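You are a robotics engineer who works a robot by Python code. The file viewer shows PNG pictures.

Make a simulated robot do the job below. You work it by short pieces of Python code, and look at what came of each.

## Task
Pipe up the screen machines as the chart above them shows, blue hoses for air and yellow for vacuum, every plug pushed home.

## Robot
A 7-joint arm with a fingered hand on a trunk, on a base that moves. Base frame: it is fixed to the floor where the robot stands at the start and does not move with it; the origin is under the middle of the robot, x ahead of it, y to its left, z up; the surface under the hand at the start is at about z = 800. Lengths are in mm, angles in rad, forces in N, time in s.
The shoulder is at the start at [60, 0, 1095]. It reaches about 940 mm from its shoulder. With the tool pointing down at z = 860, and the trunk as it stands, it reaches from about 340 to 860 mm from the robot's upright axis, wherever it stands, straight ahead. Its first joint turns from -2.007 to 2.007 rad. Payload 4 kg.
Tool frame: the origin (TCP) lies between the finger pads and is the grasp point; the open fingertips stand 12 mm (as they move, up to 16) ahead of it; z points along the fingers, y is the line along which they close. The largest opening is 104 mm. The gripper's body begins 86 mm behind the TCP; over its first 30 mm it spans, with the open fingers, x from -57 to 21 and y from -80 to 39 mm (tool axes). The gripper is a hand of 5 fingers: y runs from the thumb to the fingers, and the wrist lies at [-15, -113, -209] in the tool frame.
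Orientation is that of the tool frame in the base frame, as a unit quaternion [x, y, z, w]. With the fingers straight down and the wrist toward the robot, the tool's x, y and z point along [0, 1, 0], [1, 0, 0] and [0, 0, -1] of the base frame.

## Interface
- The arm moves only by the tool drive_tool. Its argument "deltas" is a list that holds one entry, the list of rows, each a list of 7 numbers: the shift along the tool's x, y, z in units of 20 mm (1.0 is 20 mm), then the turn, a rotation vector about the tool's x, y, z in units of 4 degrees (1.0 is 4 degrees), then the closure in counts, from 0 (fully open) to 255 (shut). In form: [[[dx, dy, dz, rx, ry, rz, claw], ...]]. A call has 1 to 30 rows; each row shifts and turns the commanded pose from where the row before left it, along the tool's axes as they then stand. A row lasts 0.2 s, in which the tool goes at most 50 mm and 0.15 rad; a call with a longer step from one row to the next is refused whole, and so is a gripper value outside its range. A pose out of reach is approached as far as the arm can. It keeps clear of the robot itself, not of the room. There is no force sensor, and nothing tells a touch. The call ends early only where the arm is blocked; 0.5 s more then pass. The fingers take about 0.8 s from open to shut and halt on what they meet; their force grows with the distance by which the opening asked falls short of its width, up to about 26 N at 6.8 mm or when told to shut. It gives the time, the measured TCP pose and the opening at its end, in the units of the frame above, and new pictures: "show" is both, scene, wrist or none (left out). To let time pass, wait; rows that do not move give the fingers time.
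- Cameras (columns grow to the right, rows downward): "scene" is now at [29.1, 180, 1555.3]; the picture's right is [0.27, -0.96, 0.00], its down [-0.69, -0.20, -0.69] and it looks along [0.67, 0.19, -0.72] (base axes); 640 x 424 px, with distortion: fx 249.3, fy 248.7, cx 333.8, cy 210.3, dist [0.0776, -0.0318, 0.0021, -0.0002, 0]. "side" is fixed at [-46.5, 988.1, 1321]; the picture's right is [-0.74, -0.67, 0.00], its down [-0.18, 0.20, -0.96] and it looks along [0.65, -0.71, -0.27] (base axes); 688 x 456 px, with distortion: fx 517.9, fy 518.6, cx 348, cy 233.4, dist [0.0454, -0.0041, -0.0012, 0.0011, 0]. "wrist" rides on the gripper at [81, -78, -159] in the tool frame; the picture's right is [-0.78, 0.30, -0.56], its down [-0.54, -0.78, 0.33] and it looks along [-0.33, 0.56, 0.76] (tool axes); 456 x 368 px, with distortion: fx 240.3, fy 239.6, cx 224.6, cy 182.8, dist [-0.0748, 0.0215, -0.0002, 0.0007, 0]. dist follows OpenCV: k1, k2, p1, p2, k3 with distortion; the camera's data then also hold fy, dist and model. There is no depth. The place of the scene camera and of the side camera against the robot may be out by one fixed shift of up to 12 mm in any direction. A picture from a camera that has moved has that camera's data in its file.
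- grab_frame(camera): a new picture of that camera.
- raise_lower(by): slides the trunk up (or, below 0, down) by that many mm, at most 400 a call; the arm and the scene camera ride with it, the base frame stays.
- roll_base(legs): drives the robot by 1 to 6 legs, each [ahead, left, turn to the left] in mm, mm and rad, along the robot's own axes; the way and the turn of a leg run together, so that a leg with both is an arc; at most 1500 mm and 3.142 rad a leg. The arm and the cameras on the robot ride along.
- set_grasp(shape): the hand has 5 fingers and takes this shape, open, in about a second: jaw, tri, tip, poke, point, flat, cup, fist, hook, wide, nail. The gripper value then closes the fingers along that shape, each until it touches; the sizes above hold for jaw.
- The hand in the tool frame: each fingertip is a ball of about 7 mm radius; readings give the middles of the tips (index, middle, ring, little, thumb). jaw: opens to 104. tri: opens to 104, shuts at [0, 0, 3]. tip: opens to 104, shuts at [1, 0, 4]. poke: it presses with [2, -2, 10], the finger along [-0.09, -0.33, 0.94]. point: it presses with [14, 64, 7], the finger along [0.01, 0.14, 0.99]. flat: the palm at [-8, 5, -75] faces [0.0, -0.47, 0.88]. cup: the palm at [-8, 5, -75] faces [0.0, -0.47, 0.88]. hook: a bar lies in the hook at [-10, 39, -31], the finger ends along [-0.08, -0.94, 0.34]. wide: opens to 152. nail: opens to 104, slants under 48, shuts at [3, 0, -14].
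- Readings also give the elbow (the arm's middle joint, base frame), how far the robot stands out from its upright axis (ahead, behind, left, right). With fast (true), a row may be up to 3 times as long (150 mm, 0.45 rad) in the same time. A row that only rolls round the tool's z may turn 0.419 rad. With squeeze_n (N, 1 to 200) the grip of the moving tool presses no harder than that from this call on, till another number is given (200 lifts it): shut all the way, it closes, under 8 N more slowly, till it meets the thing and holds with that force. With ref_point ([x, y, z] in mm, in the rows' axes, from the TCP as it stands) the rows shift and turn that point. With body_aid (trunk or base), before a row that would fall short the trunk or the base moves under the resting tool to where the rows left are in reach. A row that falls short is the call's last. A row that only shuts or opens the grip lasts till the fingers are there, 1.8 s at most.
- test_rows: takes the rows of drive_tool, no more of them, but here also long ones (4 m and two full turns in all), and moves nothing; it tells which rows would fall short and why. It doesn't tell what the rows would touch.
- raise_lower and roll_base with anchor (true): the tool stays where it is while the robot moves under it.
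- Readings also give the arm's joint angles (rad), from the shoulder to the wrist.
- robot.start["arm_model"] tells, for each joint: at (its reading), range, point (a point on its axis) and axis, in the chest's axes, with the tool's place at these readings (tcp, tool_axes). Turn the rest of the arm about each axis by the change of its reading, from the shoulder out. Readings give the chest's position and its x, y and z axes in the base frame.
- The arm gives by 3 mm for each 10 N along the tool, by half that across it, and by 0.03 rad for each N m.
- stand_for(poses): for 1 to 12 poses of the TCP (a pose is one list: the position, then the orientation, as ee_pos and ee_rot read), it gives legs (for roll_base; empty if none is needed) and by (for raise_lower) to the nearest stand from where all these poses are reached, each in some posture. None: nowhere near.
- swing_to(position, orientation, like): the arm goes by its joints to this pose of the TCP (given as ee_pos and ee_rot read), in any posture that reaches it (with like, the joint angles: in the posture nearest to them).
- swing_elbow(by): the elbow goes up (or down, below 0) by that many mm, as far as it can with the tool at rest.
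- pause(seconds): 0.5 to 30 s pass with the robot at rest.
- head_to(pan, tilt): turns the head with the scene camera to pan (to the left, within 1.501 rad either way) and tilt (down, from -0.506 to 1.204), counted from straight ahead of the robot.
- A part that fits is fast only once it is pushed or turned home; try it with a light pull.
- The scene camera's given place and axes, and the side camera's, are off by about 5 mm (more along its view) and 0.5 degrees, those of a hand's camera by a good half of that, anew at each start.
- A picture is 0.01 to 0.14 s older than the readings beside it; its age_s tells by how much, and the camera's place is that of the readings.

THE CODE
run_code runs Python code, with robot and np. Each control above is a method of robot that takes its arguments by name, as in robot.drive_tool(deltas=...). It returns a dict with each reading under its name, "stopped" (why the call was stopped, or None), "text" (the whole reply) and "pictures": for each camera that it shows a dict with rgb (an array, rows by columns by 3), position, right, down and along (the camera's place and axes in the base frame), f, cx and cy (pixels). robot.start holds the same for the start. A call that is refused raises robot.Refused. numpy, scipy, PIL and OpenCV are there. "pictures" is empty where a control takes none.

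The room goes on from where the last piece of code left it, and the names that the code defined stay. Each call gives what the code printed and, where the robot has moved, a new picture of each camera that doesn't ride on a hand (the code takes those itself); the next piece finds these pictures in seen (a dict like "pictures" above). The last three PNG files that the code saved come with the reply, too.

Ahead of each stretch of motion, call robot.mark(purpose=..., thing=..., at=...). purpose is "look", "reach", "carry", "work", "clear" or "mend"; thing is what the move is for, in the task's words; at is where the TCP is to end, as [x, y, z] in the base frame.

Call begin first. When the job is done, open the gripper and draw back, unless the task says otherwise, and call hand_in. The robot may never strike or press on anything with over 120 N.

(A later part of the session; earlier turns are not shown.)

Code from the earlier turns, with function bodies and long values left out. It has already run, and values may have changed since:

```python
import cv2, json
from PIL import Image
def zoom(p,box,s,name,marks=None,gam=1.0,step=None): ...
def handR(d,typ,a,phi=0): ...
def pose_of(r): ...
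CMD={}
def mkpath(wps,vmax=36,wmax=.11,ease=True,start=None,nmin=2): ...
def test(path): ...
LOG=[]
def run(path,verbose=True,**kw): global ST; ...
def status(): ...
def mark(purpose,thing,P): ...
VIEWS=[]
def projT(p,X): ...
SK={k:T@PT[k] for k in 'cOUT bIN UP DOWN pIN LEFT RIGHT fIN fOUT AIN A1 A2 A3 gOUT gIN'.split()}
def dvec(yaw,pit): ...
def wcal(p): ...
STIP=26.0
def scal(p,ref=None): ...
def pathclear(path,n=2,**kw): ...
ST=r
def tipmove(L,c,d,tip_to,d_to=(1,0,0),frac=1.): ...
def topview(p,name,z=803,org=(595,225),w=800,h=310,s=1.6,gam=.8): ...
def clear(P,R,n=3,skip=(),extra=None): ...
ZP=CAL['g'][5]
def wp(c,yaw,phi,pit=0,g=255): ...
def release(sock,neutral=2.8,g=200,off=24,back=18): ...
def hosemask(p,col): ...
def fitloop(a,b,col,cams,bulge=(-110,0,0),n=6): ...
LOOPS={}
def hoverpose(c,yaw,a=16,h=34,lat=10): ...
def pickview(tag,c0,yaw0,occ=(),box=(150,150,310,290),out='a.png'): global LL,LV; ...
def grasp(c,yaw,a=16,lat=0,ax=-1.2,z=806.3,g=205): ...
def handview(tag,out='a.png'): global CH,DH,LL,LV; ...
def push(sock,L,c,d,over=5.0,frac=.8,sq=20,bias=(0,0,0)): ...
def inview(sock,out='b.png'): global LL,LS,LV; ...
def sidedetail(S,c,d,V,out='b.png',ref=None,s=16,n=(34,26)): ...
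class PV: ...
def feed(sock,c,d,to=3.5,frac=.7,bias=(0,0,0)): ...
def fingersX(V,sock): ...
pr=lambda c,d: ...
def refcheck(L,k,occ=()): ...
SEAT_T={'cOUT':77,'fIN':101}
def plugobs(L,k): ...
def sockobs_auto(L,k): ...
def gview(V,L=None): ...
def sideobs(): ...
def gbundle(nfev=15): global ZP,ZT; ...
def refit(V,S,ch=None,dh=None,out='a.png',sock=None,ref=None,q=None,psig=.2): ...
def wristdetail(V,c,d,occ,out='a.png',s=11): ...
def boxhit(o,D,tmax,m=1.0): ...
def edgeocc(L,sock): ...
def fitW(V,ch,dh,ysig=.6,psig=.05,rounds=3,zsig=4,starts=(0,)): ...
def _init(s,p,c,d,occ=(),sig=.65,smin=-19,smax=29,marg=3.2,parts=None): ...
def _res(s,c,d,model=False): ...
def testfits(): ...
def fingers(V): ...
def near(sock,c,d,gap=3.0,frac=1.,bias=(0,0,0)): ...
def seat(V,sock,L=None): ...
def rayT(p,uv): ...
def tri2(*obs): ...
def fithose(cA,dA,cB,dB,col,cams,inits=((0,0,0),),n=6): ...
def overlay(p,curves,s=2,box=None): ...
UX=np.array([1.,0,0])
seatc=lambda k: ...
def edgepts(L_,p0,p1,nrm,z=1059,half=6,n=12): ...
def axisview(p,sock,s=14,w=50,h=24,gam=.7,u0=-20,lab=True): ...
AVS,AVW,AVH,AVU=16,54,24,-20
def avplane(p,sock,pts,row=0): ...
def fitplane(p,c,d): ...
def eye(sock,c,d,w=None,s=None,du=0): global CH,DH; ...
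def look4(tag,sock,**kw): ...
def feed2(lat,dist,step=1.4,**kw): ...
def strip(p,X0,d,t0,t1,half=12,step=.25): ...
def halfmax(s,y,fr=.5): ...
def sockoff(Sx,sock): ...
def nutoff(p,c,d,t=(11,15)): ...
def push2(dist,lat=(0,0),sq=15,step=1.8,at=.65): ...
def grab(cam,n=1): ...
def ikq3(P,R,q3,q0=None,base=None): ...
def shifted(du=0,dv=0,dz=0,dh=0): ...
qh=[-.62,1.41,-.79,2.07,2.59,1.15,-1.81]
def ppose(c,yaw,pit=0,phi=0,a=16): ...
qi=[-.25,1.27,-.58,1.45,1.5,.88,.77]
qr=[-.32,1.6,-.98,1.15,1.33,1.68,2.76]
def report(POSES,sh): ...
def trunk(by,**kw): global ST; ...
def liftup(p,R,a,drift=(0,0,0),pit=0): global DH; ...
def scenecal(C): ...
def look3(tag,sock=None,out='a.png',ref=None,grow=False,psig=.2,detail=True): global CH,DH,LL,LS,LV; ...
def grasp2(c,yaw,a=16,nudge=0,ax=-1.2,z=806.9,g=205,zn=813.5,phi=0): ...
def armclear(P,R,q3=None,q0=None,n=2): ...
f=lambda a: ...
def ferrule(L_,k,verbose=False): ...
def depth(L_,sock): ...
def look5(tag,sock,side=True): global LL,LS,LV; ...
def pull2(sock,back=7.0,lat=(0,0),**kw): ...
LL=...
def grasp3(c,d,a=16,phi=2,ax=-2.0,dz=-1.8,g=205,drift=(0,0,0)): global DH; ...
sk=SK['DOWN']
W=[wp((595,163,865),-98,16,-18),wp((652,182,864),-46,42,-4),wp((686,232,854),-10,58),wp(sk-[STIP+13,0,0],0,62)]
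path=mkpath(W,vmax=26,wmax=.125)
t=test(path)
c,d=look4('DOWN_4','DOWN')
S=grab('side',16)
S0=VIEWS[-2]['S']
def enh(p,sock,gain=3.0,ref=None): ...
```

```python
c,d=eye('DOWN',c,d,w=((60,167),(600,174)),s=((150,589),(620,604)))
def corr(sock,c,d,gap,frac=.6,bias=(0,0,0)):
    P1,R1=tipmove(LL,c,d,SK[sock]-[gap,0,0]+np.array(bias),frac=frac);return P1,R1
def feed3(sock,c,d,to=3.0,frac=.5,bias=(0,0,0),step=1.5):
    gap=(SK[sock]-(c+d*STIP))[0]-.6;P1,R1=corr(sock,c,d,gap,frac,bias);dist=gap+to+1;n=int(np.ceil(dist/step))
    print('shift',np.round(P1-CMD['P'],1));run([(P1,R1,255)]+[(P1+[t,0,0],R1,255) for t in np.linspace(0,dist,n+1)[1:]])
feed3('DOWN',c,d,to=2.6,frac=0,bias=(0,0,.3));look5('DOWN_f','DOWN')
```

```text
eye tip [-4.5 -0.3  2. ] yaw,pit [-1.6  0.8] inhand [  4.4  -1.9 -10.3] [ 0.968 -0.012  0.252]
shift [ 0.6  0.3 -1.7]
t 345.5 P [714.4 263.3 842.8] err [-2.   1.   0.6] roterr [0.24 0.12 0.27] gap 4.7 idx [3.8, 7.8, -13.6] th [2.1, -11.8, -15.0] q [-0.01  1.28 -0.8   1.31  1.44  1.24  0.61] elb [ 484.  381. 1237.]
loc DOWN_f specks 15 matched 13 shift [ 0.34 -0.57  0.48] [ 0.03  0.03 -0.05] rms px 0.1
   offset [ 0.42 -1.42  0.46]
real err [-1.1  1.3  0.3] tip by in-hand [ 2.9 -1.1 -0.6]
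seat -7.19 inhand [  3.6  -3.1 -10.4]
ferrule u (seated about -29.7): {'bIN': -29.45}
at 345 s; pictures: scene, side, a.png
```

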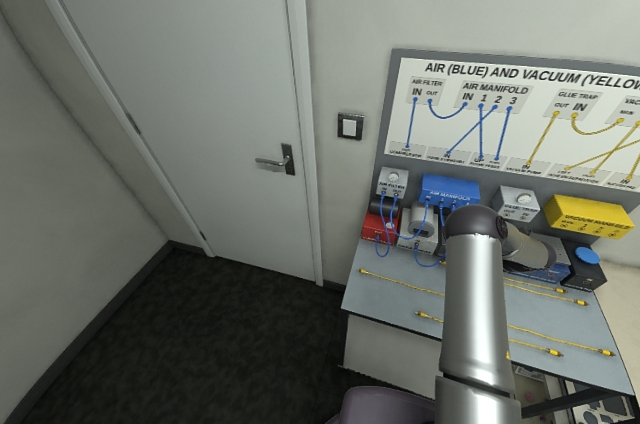

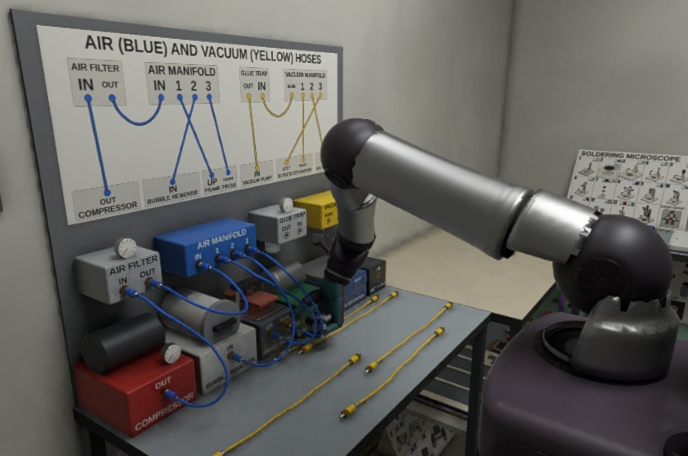

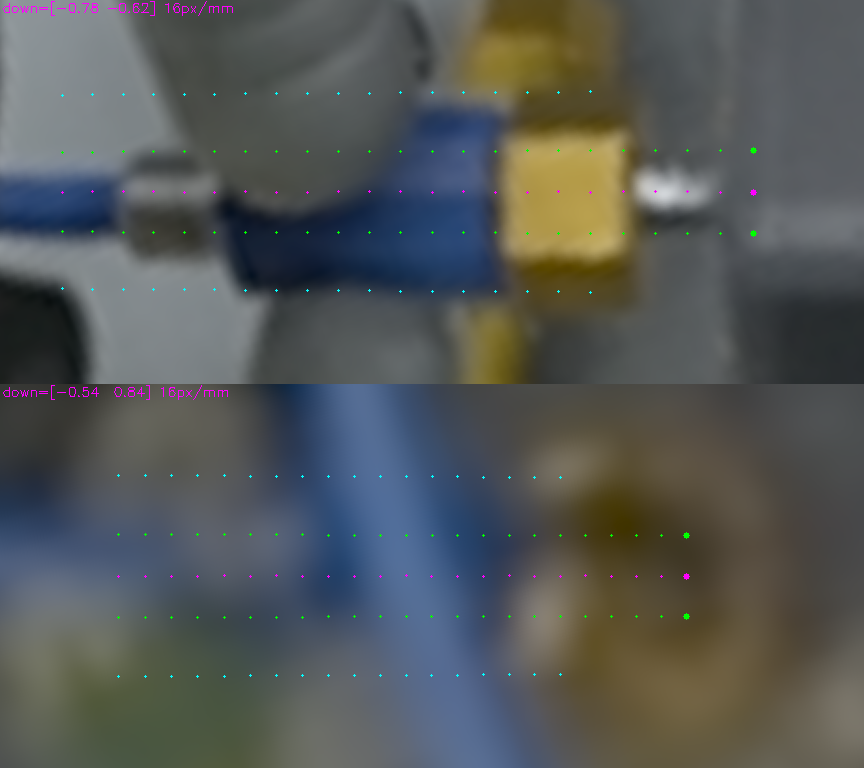

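```python
push2(13.5,(0.8,2.0),sq=15,at=.5);look5('DOWN_p','DOWN')
```

```text
t 347.4 P [723.9 263.  844.9] err [-6.  -0.1  0.7] roterr [0.27 0.31 0.39] gap 4.8 idx [3.8, 7.8, -13.6] th [0.6, -11.8, -15.3] q [-0.    1.29 -0.8   1.27  1.43  1.24  0.64] elb [ 484.  377. 1230.]
loc DOWN_p specks 11 matched 11 shift [-0.81  0.02 -1.21] [-0.02 -0.01  0.02] rms px 0.13
   offset [ 0.46 -0.86 -1.07]
real err [-4.9  0.1  0.4] tip by in-hand [12.5 -1.5  1.6]
seat 0.22 inhand [ 1.  -1.3 -9.7]
ferrule u (seated about -29.7): {'bIN': -29.6}
at 347 s; pictures: scene, side, a.png
```

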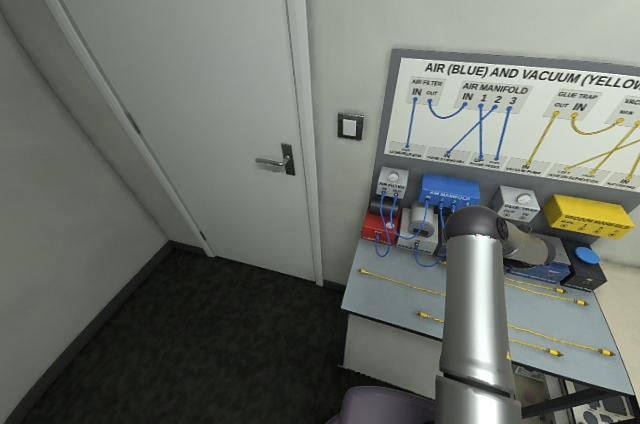

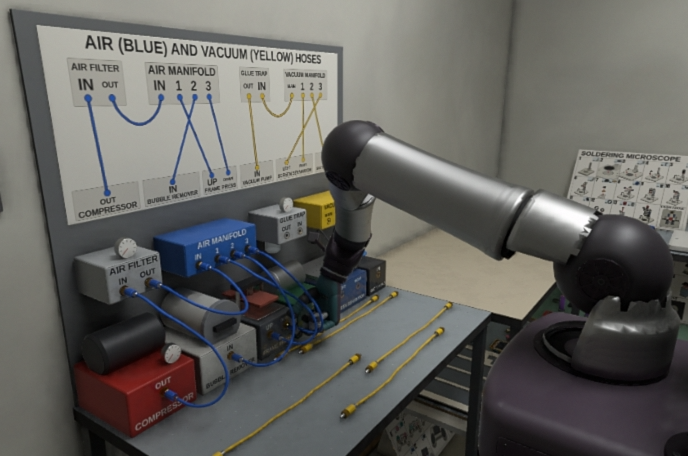

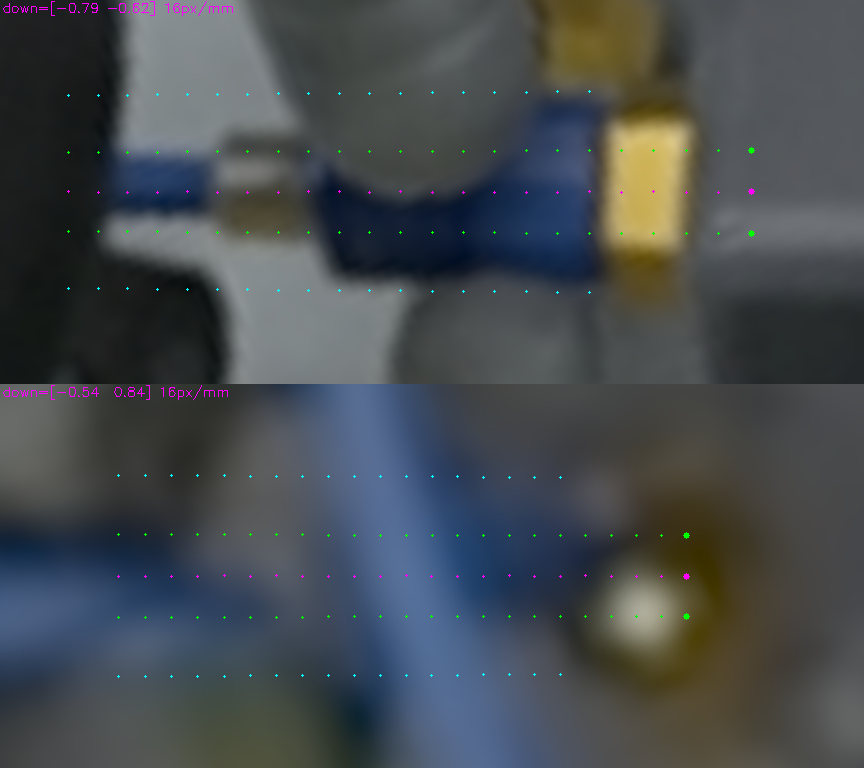

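```python
def cmpview(L_,ks,out='b.png'):
    Image.fromarray(np.vstack([axisview(wcal(L_),k,s=AVS,w=AVW,h=17,gam=.7,u0=AVU) for k in ks])).save(out)
cmpview(LL,['DOWN','UP','bIN'])
```

```text
at 347 s; pictures: b.png
```

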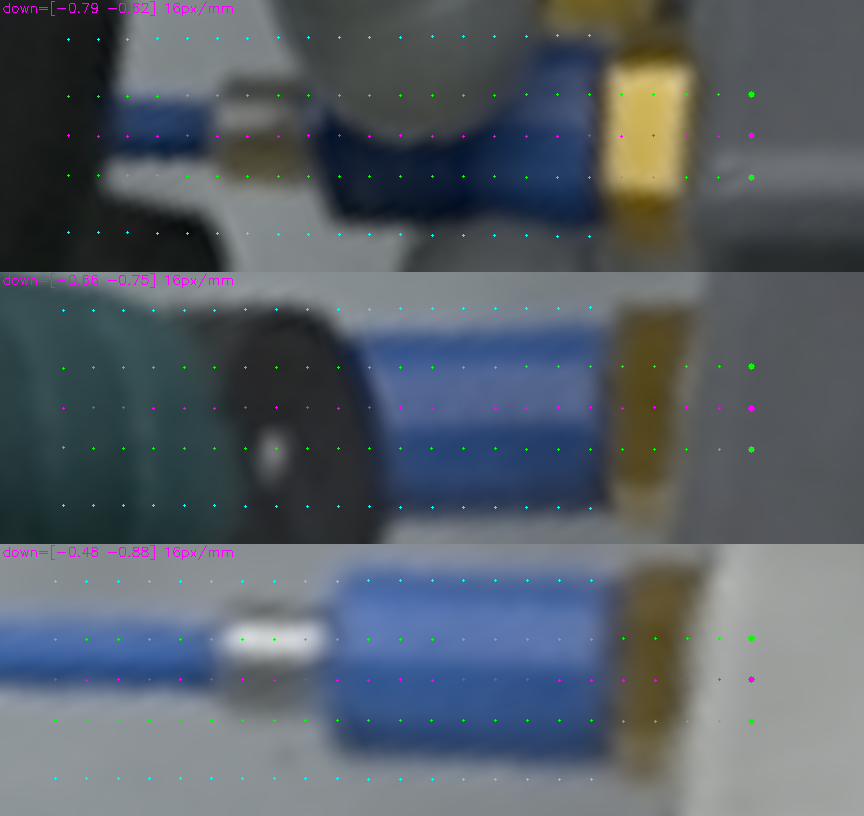

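```python
push2(2.0,(0,-.2),sq=15,step=1.0);look5('DOWN_p2','DOWN');cmpview(LL,['DOWN','UP'])
```

```text
t 348.1 P [726.1 263.5 845.2] err [-5.8  0.4  1.2] roterr [0.25 0.22 0.33] gap 4.8 idx [3.8, 7.8, -13.6] th [1.1, -12.0, -15.5] q [-0.    1.29 -0.8   1.26  1.43  1.24  0.65] elb [ 484.  376. 1230.]
loc DOWN_p2 specks 12 matched 12 shift [ 0.2  -0.09  0.43] [-0.03 -0.03 -0.03] rms px 0.15
   offset [ 0.2  -1.15  0.11]
real err [-5.6  0.3  0.1] tip by in-hand [13.9 -1.3  1. ]
seat 0.24 inhand [ -0.1  -1.8 -10.4]
ferrule u (seated about -29.7): {'bIN': -29.5}
at 348 s; pictures: scene, side, a.png, b.png
```

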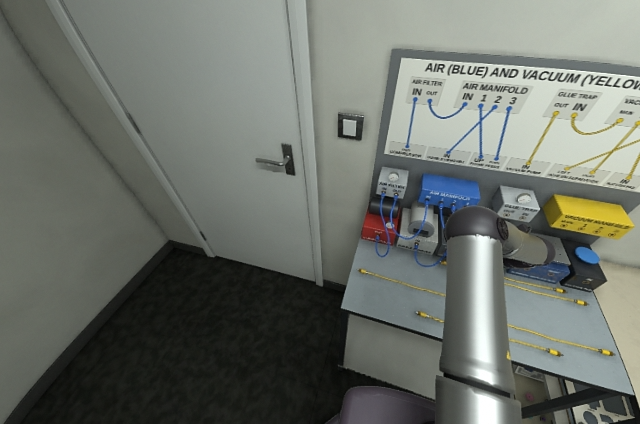

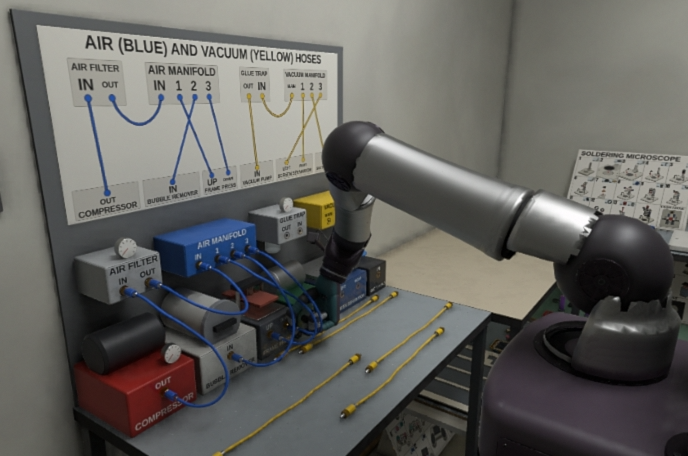

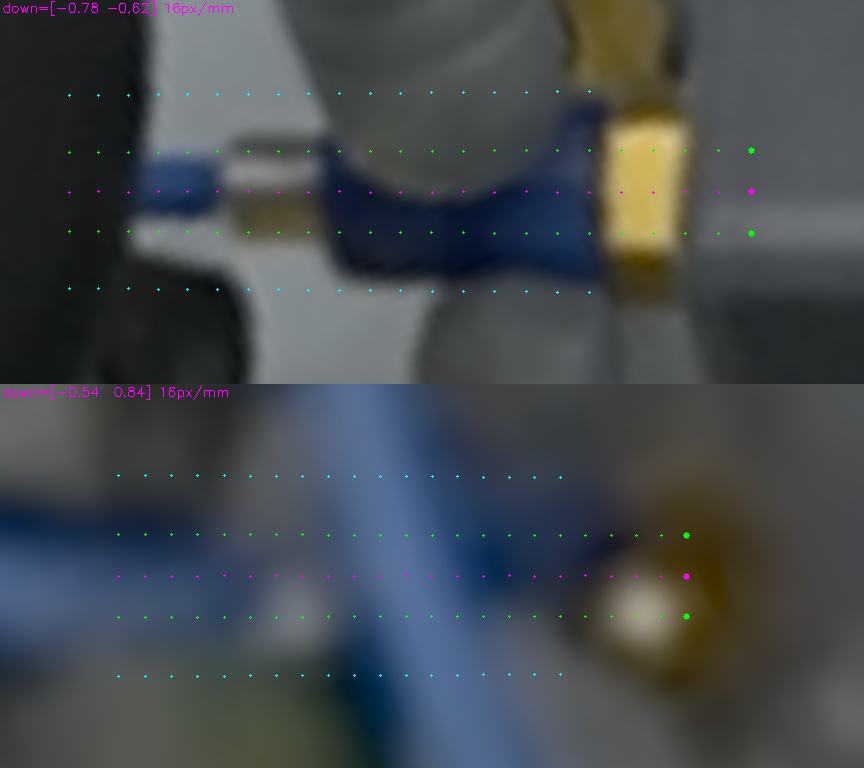

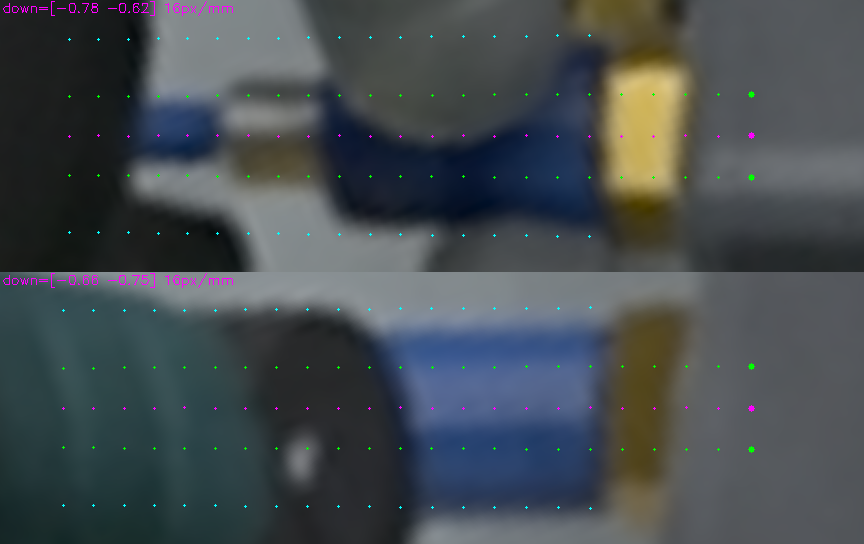

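```python
pull2('DOWN',9.3,(0,-.6))
S=grab('side',4);s_=scal(S);C=grab('scene',3);Cc=scenecal(C)
Image.fromarray(np.vstack([topview(s_,None,z=804,org=(595,225),w=800,h=310,s=1.3),topview(Cc,None,z=804,org=(595,225),w=800,h=310,s=1.3)])).save('b.png')
```

```text
t 349.2 P [723.9 264.1 845.1] err [1.3 0.9 1.7] roterr [ 0.18 -0.05  0.57] gap 4.7 idx [3.8, 7.8, -13.6] th [2.8, -12.0, -14.4] q [-0.01  1.29 -0.81  1.29  1.45  1.25  0.63] elb [ 483.  383. 1232.]
seat pulled 0.15 tool moved [-2.65  0.99  0.22] real err [1.1 1.3 0.9]
ferrule u (seated about -29.7): {'bIN': -29.4}
at 349 s; pictures: scene, side, a.png, b.png
```

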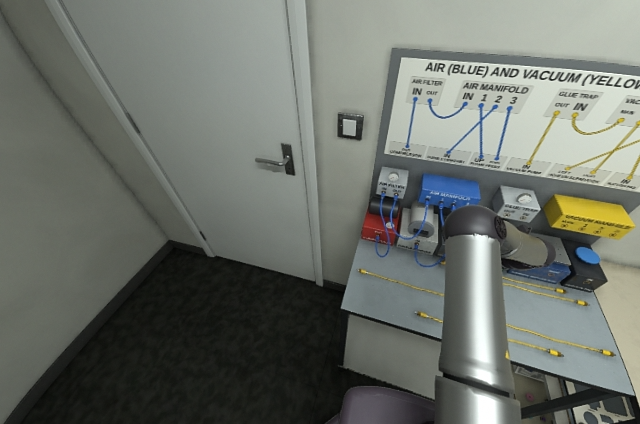

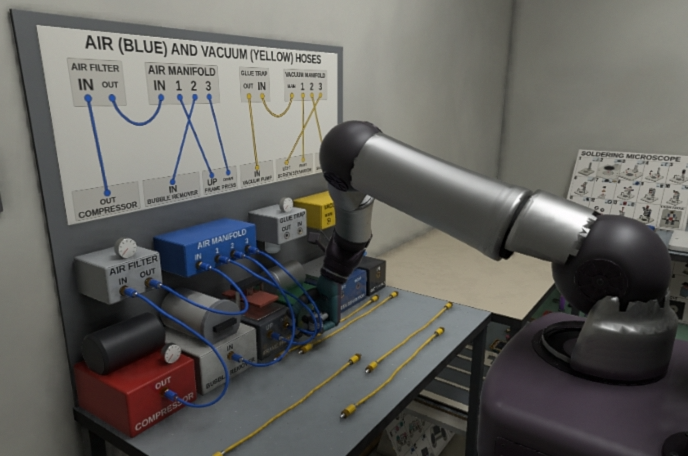

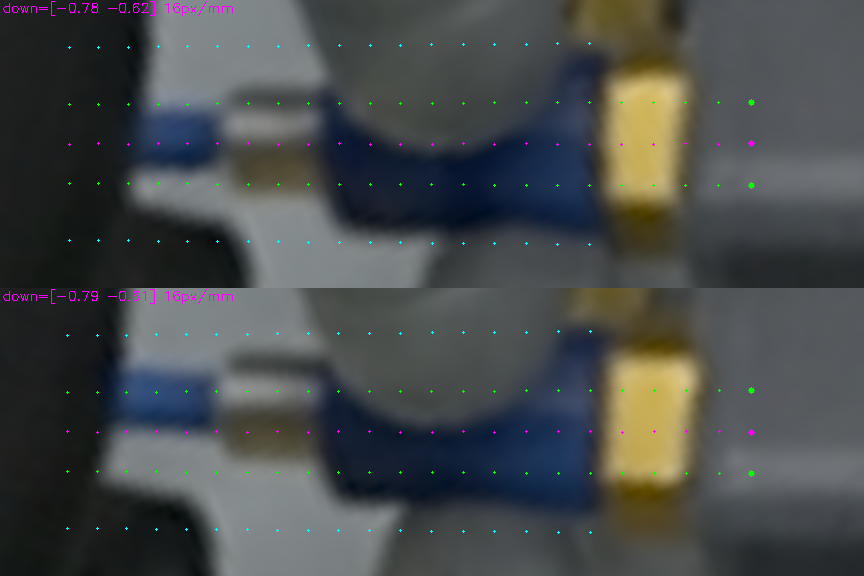

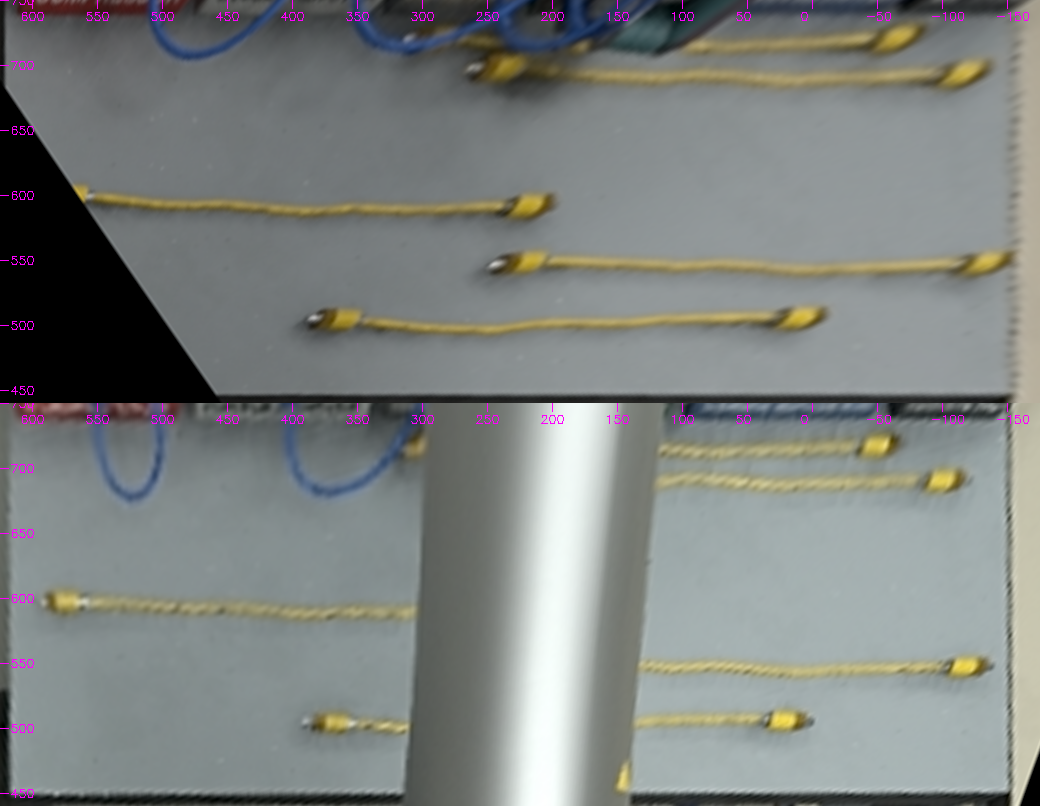

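```python
SEAT_T['DOWN']=ST['time']
LOOPS['D-A3']=(fithose(seatc('DOWN'),UX,seatc('A3'),UX,'B',[s_],inits=((0,0,0),(0,30,0))),2.5);print(np.round(LOOPS['D-A3'][0][::6]))
Y3L=np.array([597,573,ZP])
H=hoverpose(Y3L,88,h=28,lat=12);print(clear(H[0],H[1],3,extra=LOOPS),clear(*ppose(Y3L,88),3,skip=('table',),extra=LOOPS))
def relW(off=24,back=18,g=200,neutral=0):
    P1=CMD['P']+[neutral,0,0];R1=CMD['R'];up=-R1[:,2].copy();up[0]=0;up/=np.linalg.norm(up)
    return [(P1+up*off*.55+[-3,0,0],R1,g),(P1+up*off+[-back,0,4],R1,g)]
W=relW(neutral=1.2)
Rm=handR(dvec(np.radians(22),0),'A',16,40)
WW=W+[((610,215,872),Rm,200),((535,330,880),handR(dvec(np.radians(65),0),'A',16,12),200),((545,520,860),H[1],205),H]
path=mkpath(WW,vmax=40,wmax=.12)
print(len(path),pathclear(path,5,extra=LOOPS));print(test(path))
Image.fromarray(overlay(s_,[v[0] for v in LOOPS.values()],4,(140,230,360,420))).save('b.png')
```

```text
[[ 708.  255.  850.]
 [ 675.  260.  854.]
 [ 651.  270.  870.]
 [ 635.  280.  897.]
 [ 625.  289.  922.]
 [ 629.  299.  946.]
 [ 647.  306.  968.]
 [ 673.  307.  987.]
 [ 704.  303. 1002.]
 [ 738.  297. 1012.]]
[(13.3, 'rPIP', 'c-f'), (15.4, 'lPIP', 'c-f'), (16.2, 'palm', 'c-f')] [(6.4, 'palm', 'c-f'), (17.9, 'palmE', 'c-f'), (24.7, 'iMCP', 'c-f')]
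22 [(11.3, 'iDIP', 'low', 0), (13.3, 'rPIP', 'c-f', 21), (13.5, 'rPIP', 'c-f', 20), (17.2, 'mPIP', 'c-f', 19), (20.9, 'iTip', 'D-A3', 1)]
every row is in reach
fingertips at the last pose, as now bent (base frame): [[514.0, 646.0, 837.0], [506.0, 621.0, 878.0], [506.0, 602.0, 878.0], [506.0, 590.0, 880.0], [494.0, 643.0, 838.0]]
at 349 s; pictures: scene, side, b.png
```

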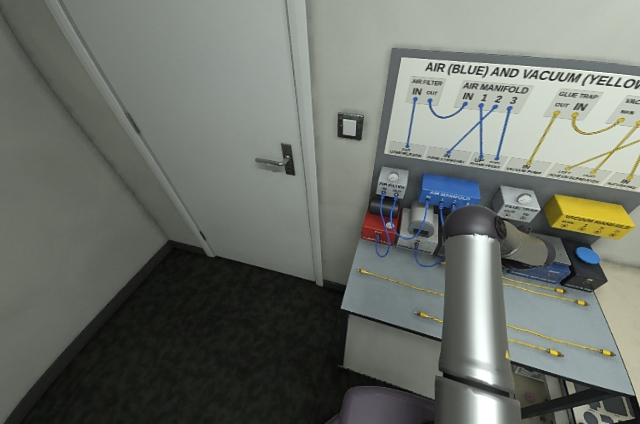

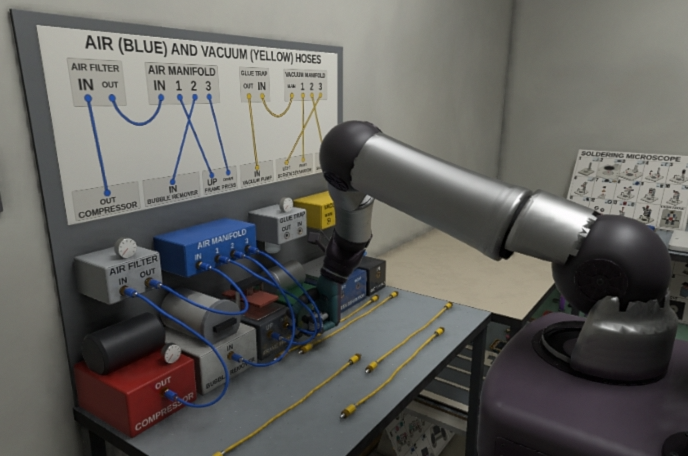

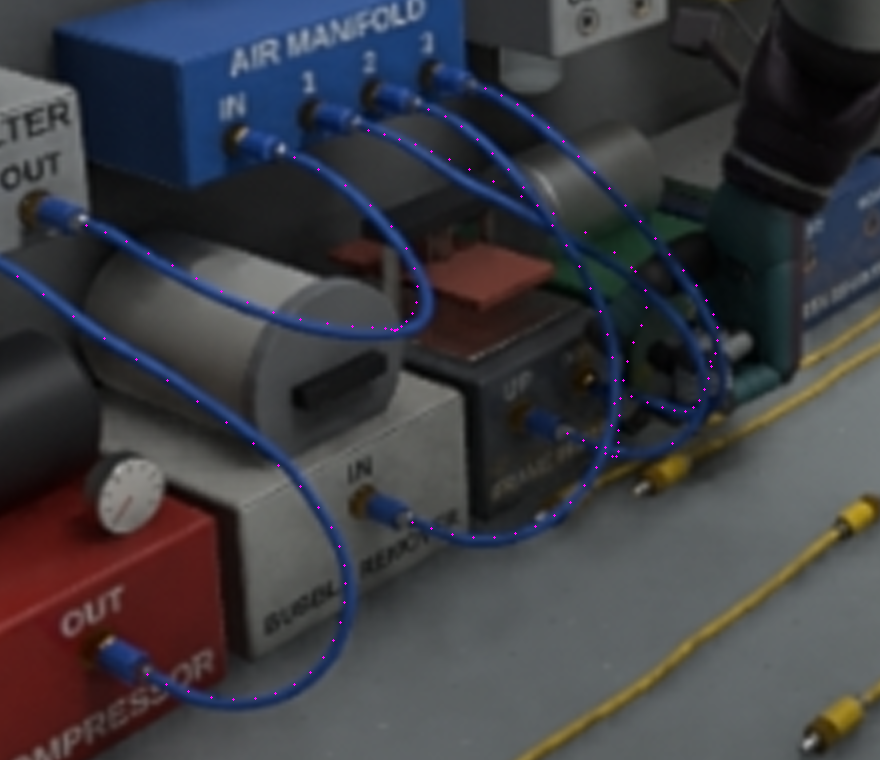

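```python
mark('clear','let go of the plug in frame press DOWN',CMD['P']+[-20,-25,15])
release('DOWN',neutral=1.2)
WW[2]=((610,208,872),Rm,200)
path=mkpath(WW,vmax=40,wmax=.12);path=[(p,r,200 if i<len(path)-6 else 205) for i,(p,r,g) in enumerate(path)]
mark('reach','left plug of a yellow hose, for glue trap OUT',H[0]-[0,0,28])
run(path);c,yaw=pickview('hoverY3L',Y3L,88)
```

```text
t 355.8 P [582.9 575.5 823.5] err [-3.   0.3  2.7] roterr [ 0.2  -0.04  0.13] gap 21.1 idx [1.9, 18.0, -13.5] th [2.0, -18.3, -14.9] q [-1.04  1.08 -0.74  2.06  2.61  0.62 -1.59] elb [ 302.  643. 1297.]
loc hoverY3L specks 8 matched 6 shift [ 0.16 -0.18 -0.29] [ 0.01 -0.01 -0.05] rms px 0.09
   offset [ 1.1  -0.34 -0.42]
plug [596.  571.7 806.4] yaw 89.2 rms 2.1
at 356 s; pictures: scene, side, a.png
```

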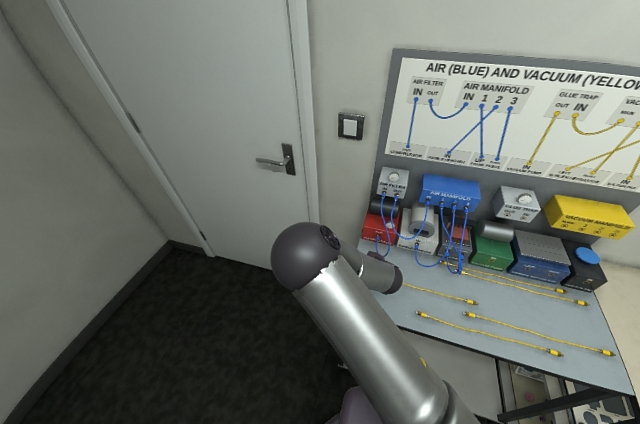

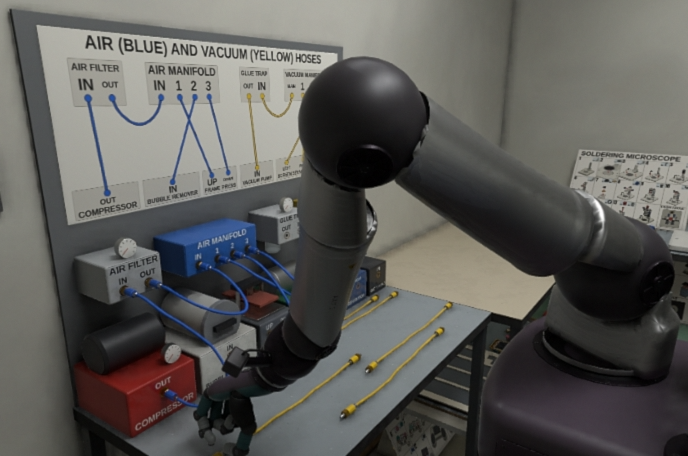

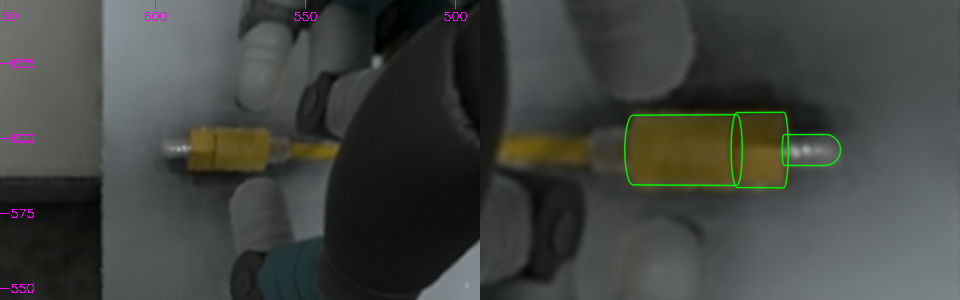

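```python
p,R=grasp(c,yaw,a=16,ax=-1.6,z=806.6)
mark('carry','yellow hose plug to glue trap OUT',SK['gOUT']-[30,-12,8])
liftup(p,R,16,drift=(-12,0,0));c,d=handview('holdY3L')
POSES={'hook':(ppose((728,-45,ZP),0,0,0,18),qi),'Y2R':(ppose((620,-95,ZP),-105),qr),'Y1R':(ppose((630,-42,ZP),-107),qr),
 'gOUT':(ppose(seatc('gOUT'),0,0,62,14),qi),'pIN':(ppose(seatc('pIN'),0,0,62,17),qi),'MAIN':(ppose(seatc('MAIN'),0,0,62,14),qi),'V3':(ppose(seatc('V3'),0,0,62,14),qi),'sIN':(ppose(seatc('sIN'),0,0,62,17),qi),
 'free1':(ppose((570,40,816),-140,-36,5),qr),'free2':(ppose((560,20,816),-155,-36,5),qr),'Y4R':(ppose((547,-118,ZP),-90),qr),'Y5R':(ppose((507,20,ZP),-90),qr),
 'Lfree':(ppose((570,300,ZP),100),qh),'Rfree':(ppose((530,200,ZP),115),qh),'sfree':(ppose((560,120,ZP),110),qh)}
for sh in ((0,-200,0),(20,-260,0)): report(POSES,sh)
```

```text
[(3.8, 'palm', 'c-f', 3), (5.0, 'palm', 'c-f', 2)]
t 358.2 P [598.6 573.7 792.5] err [1.8 1.8 0.6] roterr [-0.37  0.03  0.48] gap 9.9 idx [2.6, 10.3, -13.7] th [3.1, -13.8, -15.2] q [-1.    1.19 -0.73  1.98  2.63  0.66 -1.6 ] elb [ 324.  647. 1265.]
t 359.7 P [585.  572.4 820.6] err [ 0.2  0.5 -0.3] roterr [-0.28  0.1   0.49] gap 6.9 idx [3.3, 10.0, -12.8] th [2.4, -12.8, -14.9] q [-1.03  1.1  -0.75  2.05  2.58  0.65 -1.59] elb [ 307.  644. 1291.]
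inhand [  2.5  -1.2 -11.7] [ 0.961 -0.004  0.276] [3.1] mid [  2.8  -1.4 -13.8] apart 22.9
stand (0, -200, 0)
   hook [(0.75, 7), (1.21, 7), (1.24, 4), (1.16, 2)] [-0.34, 1.41, -0.9, 1.41, 0.64, 0.32, 1.3]
   Y2R [(-0.03, 7), (0.04, 7), (0.11, 7), (0.17, 7)] [0.05, 1.64, -1.1, 0.71, 0.76, 1.72, 2.84]
   Y1R [(-0.12, 7), (-0.04, 7), (0.02, 7), (0.08, 7)] [-0.04, 1.63, -1.1, 0.75, 0.82, 1.76, 2.92]
   gOUT [(0.82, 6), (0.74, 6), (0.65, 6), (0.54, 6)] [-0.07, 0.92, -0.5, 1.17, 0.94, 1.18, 1.14]
   pIN [(1.09, 6), (0.96, 6), (0.81, 6), (0.65, 6)] [-0.09, 1.11, -0.5, 1.45, 1.28, 0.92, 0.72]
   MAIN [(0.63, 6), (0.56, 6), (0.49, 6), (0.4, 6)] [0.22, 1.06, -0.5, 0.91, 0.92, 1.37, 1.02]
   V3 [(0.35, 4), (0.35, 4), (0.33, 6), (0.3, 6)] [0.5, 1.3, -0.5, 0.39, 0.93, 1.61, 1.08]
   sIN [(0.74, 6), (0.66, 6), (0.58, 6), (0.5, 6)] [0.48, 1.37, -0.5, 0.81, 1.03, 1.27, 0.73]
   free1 [(0.19, 7), (0.26, 7), (0.31, 7), (0.24, 6)] [-0.06, 1.33, -0.9, 1.48, 1.32, 1.6, 2.69]
   free2 [(0.12, 7), (0.18, 7), (0.21, 7), (0.22, 7)] [-0.11, 1.47, -1.1, 1.57, 1.61, 1.74, 2.78]
   Y4R [(0.19, 7), (0.32, 7), (0.44, 7), (0.56, 7)] [-0.14, 1.56, -1.1, 1.22, 0.69, 1.36, 2.44]
   Y5R [(0.05, 7), (0.21, 7), (0.37, 7), (0.52, 7)] [-0.53, 1.53, -1.1, 1.56, 0.82, 1.35, 2.49]
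   Lfree [(0.36, 5), (0.38, 5), (0.35, 5), (0.28, 5)] [-0.76, 1.17, -0.7, 2.08, 2.49, 0.94, -1.88]
   Rfree [(0.56, 4), (0.56, 4), (0.56, 4), (0.37, 6)] [-0.2, 1.05, -0.5, 2.09, 2.06, 1.02, -2.32]
   sfree [(0.7, 4), (0.7, 4), (0.63, 6), (0.41, 6)] [0.02, 1.07, -0.5, 1.95, 1.91, 1.01, -2.23]
stand (20, -260, 0)
   hook [(0.56, 7), (1.02, 7), (1.13, 4), (1.13, 4)] [-0.5, 1.39, -0.9, 1.53, 0.6, 0.31, 1.42]
   Y2R [(-0.07, 7), (0.02, 7), (0.11, 7), (0.19, 7)] [-0.15, 1.6, -1.1, 0.97, 0.81, 1.66, 2.81]
   Y1R [(-0.16, 7), (-0.07, 7), (0.02, 7), (0.1, 7)] [-0.23, 1.6, -1.1, 0.98, 0.86, 1.71, 2.91]
   gOUT [(0.92, 6), (0.83, 6), (0.73, 6), (0.61, 6)] [-0.2, 0.85, -0.5, 1.31, 0.94, 1.09, 1.18]
   pIN [(1.08, 4), (1.02, 6), (0.86, 6), (0.69, 6)] [-0.22, 1.06, -0.5, 1.58, 1.37, 0.85, 0.71]
   MAIN [(0.75, 6), (0.67, 6), (0.57, 6), (0.47, 6)] [0.09, 0.94, -0.5, 1.15, 0.92, 1.26, 1.01]
   V3 [(0.57, 6), (0.51, 6), (0.43, 6), (0.35, 6)] [0.34, 1.09, -0.5, 0.85, 0.91, 1.44, 0.96]
   sIN [(0.85, 6), (0.75, 6), (0.64, 6), (0.52, 6)] [0.35, 1.24, -0.5, 1.12, 1.09, 1.15, 0.63]
   free1 [(0.22, 7), (0.29, 7), (0.33, 7), (0.26, 6)] [-0.22, 1.3, -0.9, 1.66, 1.38, 1.56, 2.67]
   free2 [(0.17, 7), (0.22, 7), (0.25, 7), (0.24, 7)] [-0.17, 1.28, -0.9, 1.75, 1.5, 1.52, 2.75]
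   Y4R [(0.13, 7), (0.28, 7), (0.42, 7), (0.56, 7)] [-0.31, 1.54, -1.1, 1.4, 0.75, 1.33, 2.44]
   Y5R [(-0.01, 7), (0.16, 7), (0.32, 7), (0.47, 7)] [-0.7, 1.53, -1.1, 1.66, 0.89, 1.38, 2.53]
   Lfree [(0.21, 5), (0.26, 5), (0.28, 5), (0.24, 5)] [-1.15, 1.35, -0.9, 2.1, 2.59, 0.99, -1.53]
   Rfree [(0.47, 4), (0.47, 4), (0.47, 4), (0.32, 5)] [-0.4, 1.05, -0.5, 2.18, 2.24, 1.02, -2.32]
   sfree [(0.57, 4), (0.57, 4), (0.57, 4), (0.4, 6)] [-0.15, 1.06, -0.5, 2.08, 2.08, 1.01, -2.29]
at 360 s; pictures: scene, side, a.png
```

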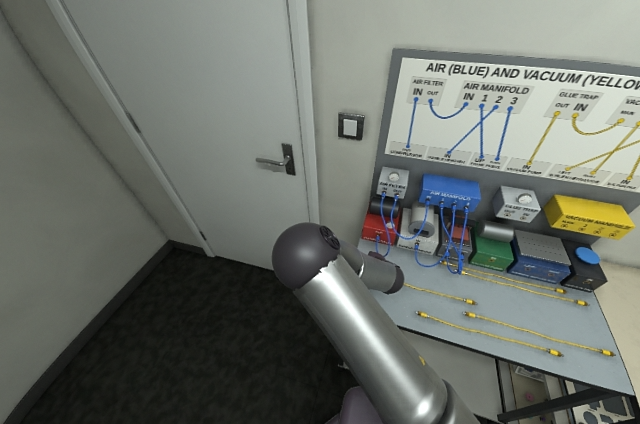

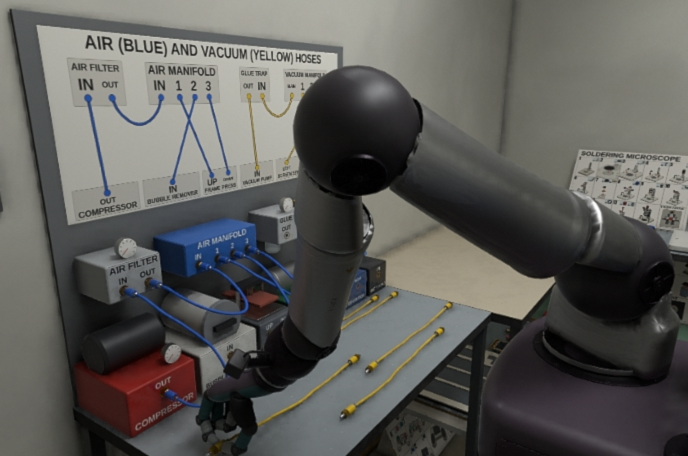

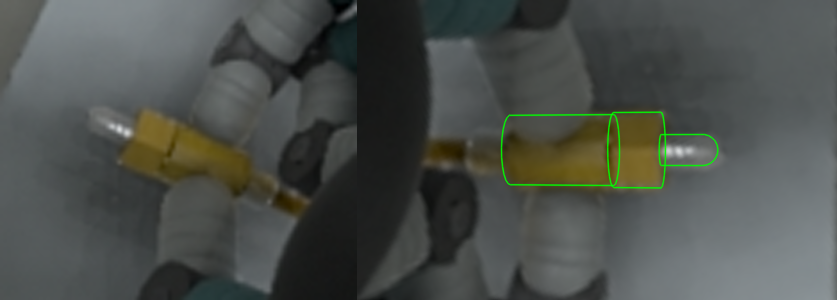

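```python
W=[wp((562,530,925),89,8,5),wp((550,450,1050),89,30,10),wp((548,372,1150),88,46,12)]
path=mkpath(W,vmax=30,wmax=.11);print(len(path),pathclear(path,4,extra=LOOPS));t=test(path);print(t)
if t.startswith('every') and pathclear(path,1,extra=LOOPS)[0][0]>3:
    run(path,squeeze_n=12)
```

```text
15 [(0.2, 'mPIP', 'c-f', 2), (3.5, 'rPIP', 'c-f', 1), (7.4, 'mPIP', 'c-f', 3), (8.7, 'rPIP', 'c-f', 0)]
every row is in reach
fingertips at the last pose, as now bent (base frame): [[507.0, 443.0, 1144.0], [525.0, 414.0, 1172.0], [527.0, 397.0, 1172.0], [529.0, 384.0, 1172.0], [492.0, 436.0, 1160.0]]
at 360 s; pictures: scene, side
```

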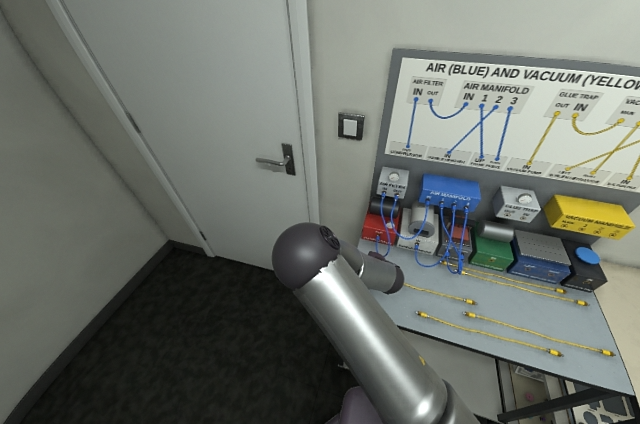

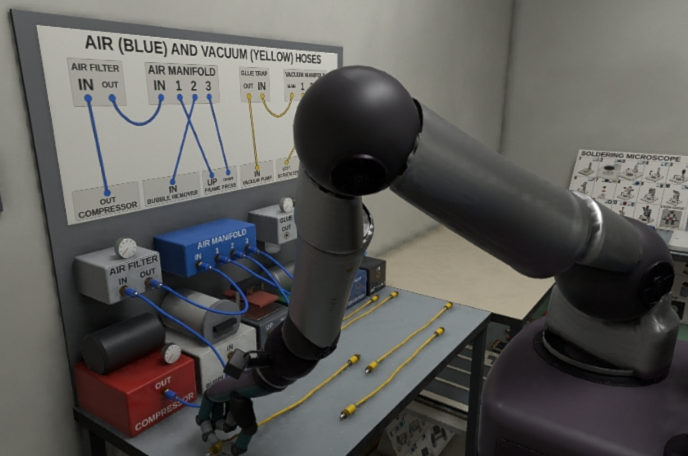

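```python
W=[wp((556,562,862),90,2,2),wp((545,525,935),89,10,5),wp((545,450,1050),89,30,10),wp((548,372,1150),88,46,12)]
path=mkpath(W,vmax=30,wmax=.11);print(len(path),pathclear(path,4,extra=LOOPS));t=test(path);print(t)
if t.startswith('every') and pathclear(path,1,extra=LOOPS)[0][0]>3:
    run(path,squeeze_n=12)
```

```text
16 [(14.6, 'rPIP', 'c-f', 0), (19.3, 'rPIP', 'c-f', 1), (19.6, 'mPIP', 'c-f', 3), (20.3, 'rPIP', 'c-f', 2)]
every row is in reach
fingertips at the last pose, as now bent (base frame): [[507.0, 443.0, 1144.0], [526.0, 414.0, 1172.0], [527.0, 397.0, 1172.0], [529.0, 384.0, 1172.0], [492.0, 436.0, 1160.0]]
t 363.4 P [ 542.   376.9 1141.4] err [1.7 1.9 0.1] roterr [-0.3   0.05  0.29] gap 5.4 idx [4.7, 9.3, -13.0] th [2.4, -12.8, -14.9] q [-0.42  0.57 -0.99  1.51  0.76  1.67 -0.42] elb [ 319.  450. 1428.]
at 364 s; pictures: scene, side
```

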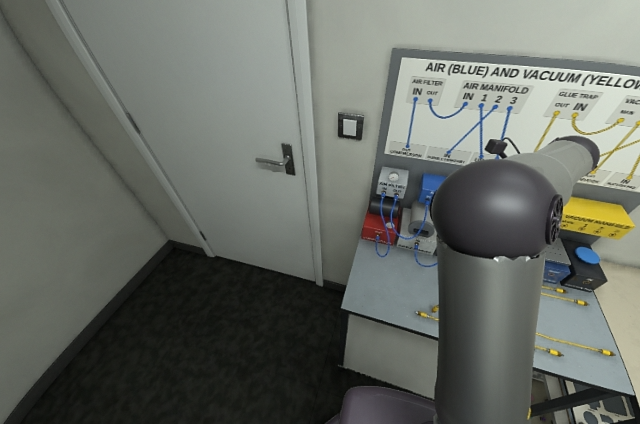

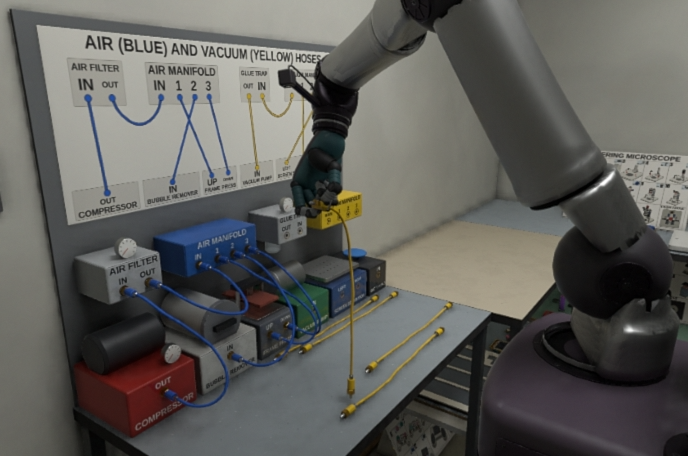

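```python
S=grab('side',2);s_=scal(S);zoom(S,(325,360,385,425),10,'a.png',gam=.8)
for uv in ((351,386),(350.8,399),(350,250),(345,222)):
    o_,r_=rayT(s_,uv);print(uv,[np.round(o_+r_*(u-o_[0])/r_[0]).tolist() for u in (535,546)])
print(projT(s_,[548,372,1150]))
```

```text
(351, 386) [[535.0, 313.0, 811.0], [546.0, 297.0, 799.0]]
(350.8, 399) [[535.0, 314.0, 785.0], [546.0, 298.0, 772.0]]
(350, 250) [[535.0, 318.0, 1066.0], [546.0, 302.0, 1060.0]]
(345, 222) [[535.0, 333.0, 1117.0], [546.0, 317.0, 1112.0]]
[[323.36806416 205.22332551]]
at 367 s; pictures: a.png
```

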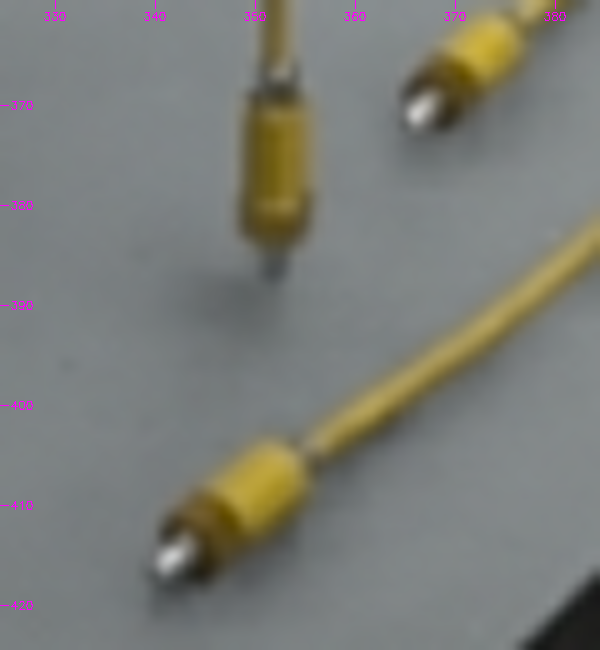

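```python
def roll(legs):
    global ST
    P0,R0=pose_of(ST);r=robot.roll_base(legs=legs);ST=r;P1,R1=pose_of(ST)
    Q=R1@R0.T;CMD['P']=P1+Q@(CMD['P']-P0);CMD['R']=Q@CMD['R']
    LOG.append((r['time'],(CMD['P'],CMD['R'],CMD['g']),{k:v for k,v in r.items() if k not in('pictures','text')}))
    if r['stopped']: print('STOPPED',r['stopped'],r['text'])
    print(r['robot x, y, heading']);status();return r
run(mkpath([wp((556,366,1174),88,48,12)],vmax=12,ease=False),verbose=False)
r=roll([[20,-250,0]])
```

```text
[94.5, 140.5, 0.145]
t 370.5 P [ 573.6  125.9 1166.7] err [0.6 1.7 0.6] roterr [-0.03 -0.07  0.36] gap 5.4 idx [4.7, 9.3, -13.0] th [2.4, -12.8, -14.9] q [-0.37  0.59 -0.97  1.41  0.75  1.77 -0.39] elb [ 352.  200. 1423.]
at 371 s; pictures: scene, side
```

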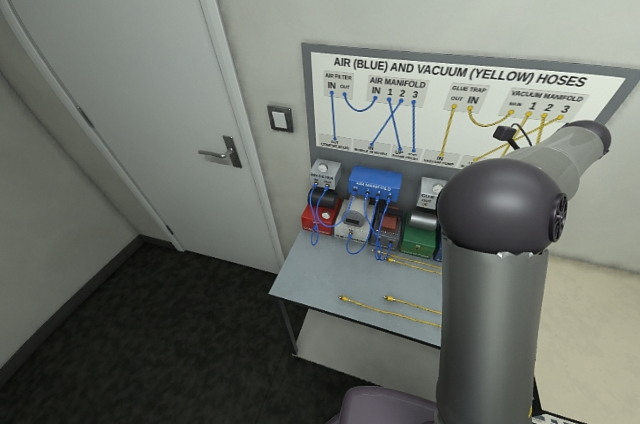

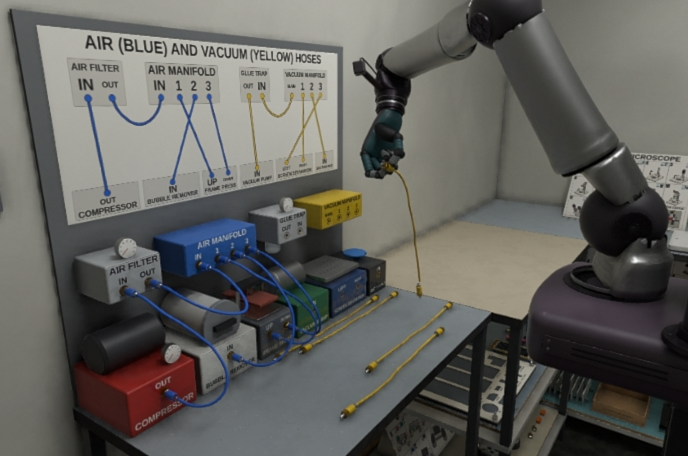

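```python
ims=[]
for i in range(5):
    p_=robot.grab_frame(camera='side')['pictures']['side'];ims.append(cv2.resize(p_['rgb'][150:340,350:460],None,fx=2,fy=2,interpolation=cv2.INTER_CUBIC))
Image.fromarray(np.hstack(ims)).save('a.png')
print(projT(s_,[[575,60,860],[575,0,860],[575,120,860]]))
```

```text
[[401.34092586 307.39983787]
 [414.18763813 298.5494543 ]
 [387.38168382 317.02643526]]
at 376 s; pictures: a.png
```

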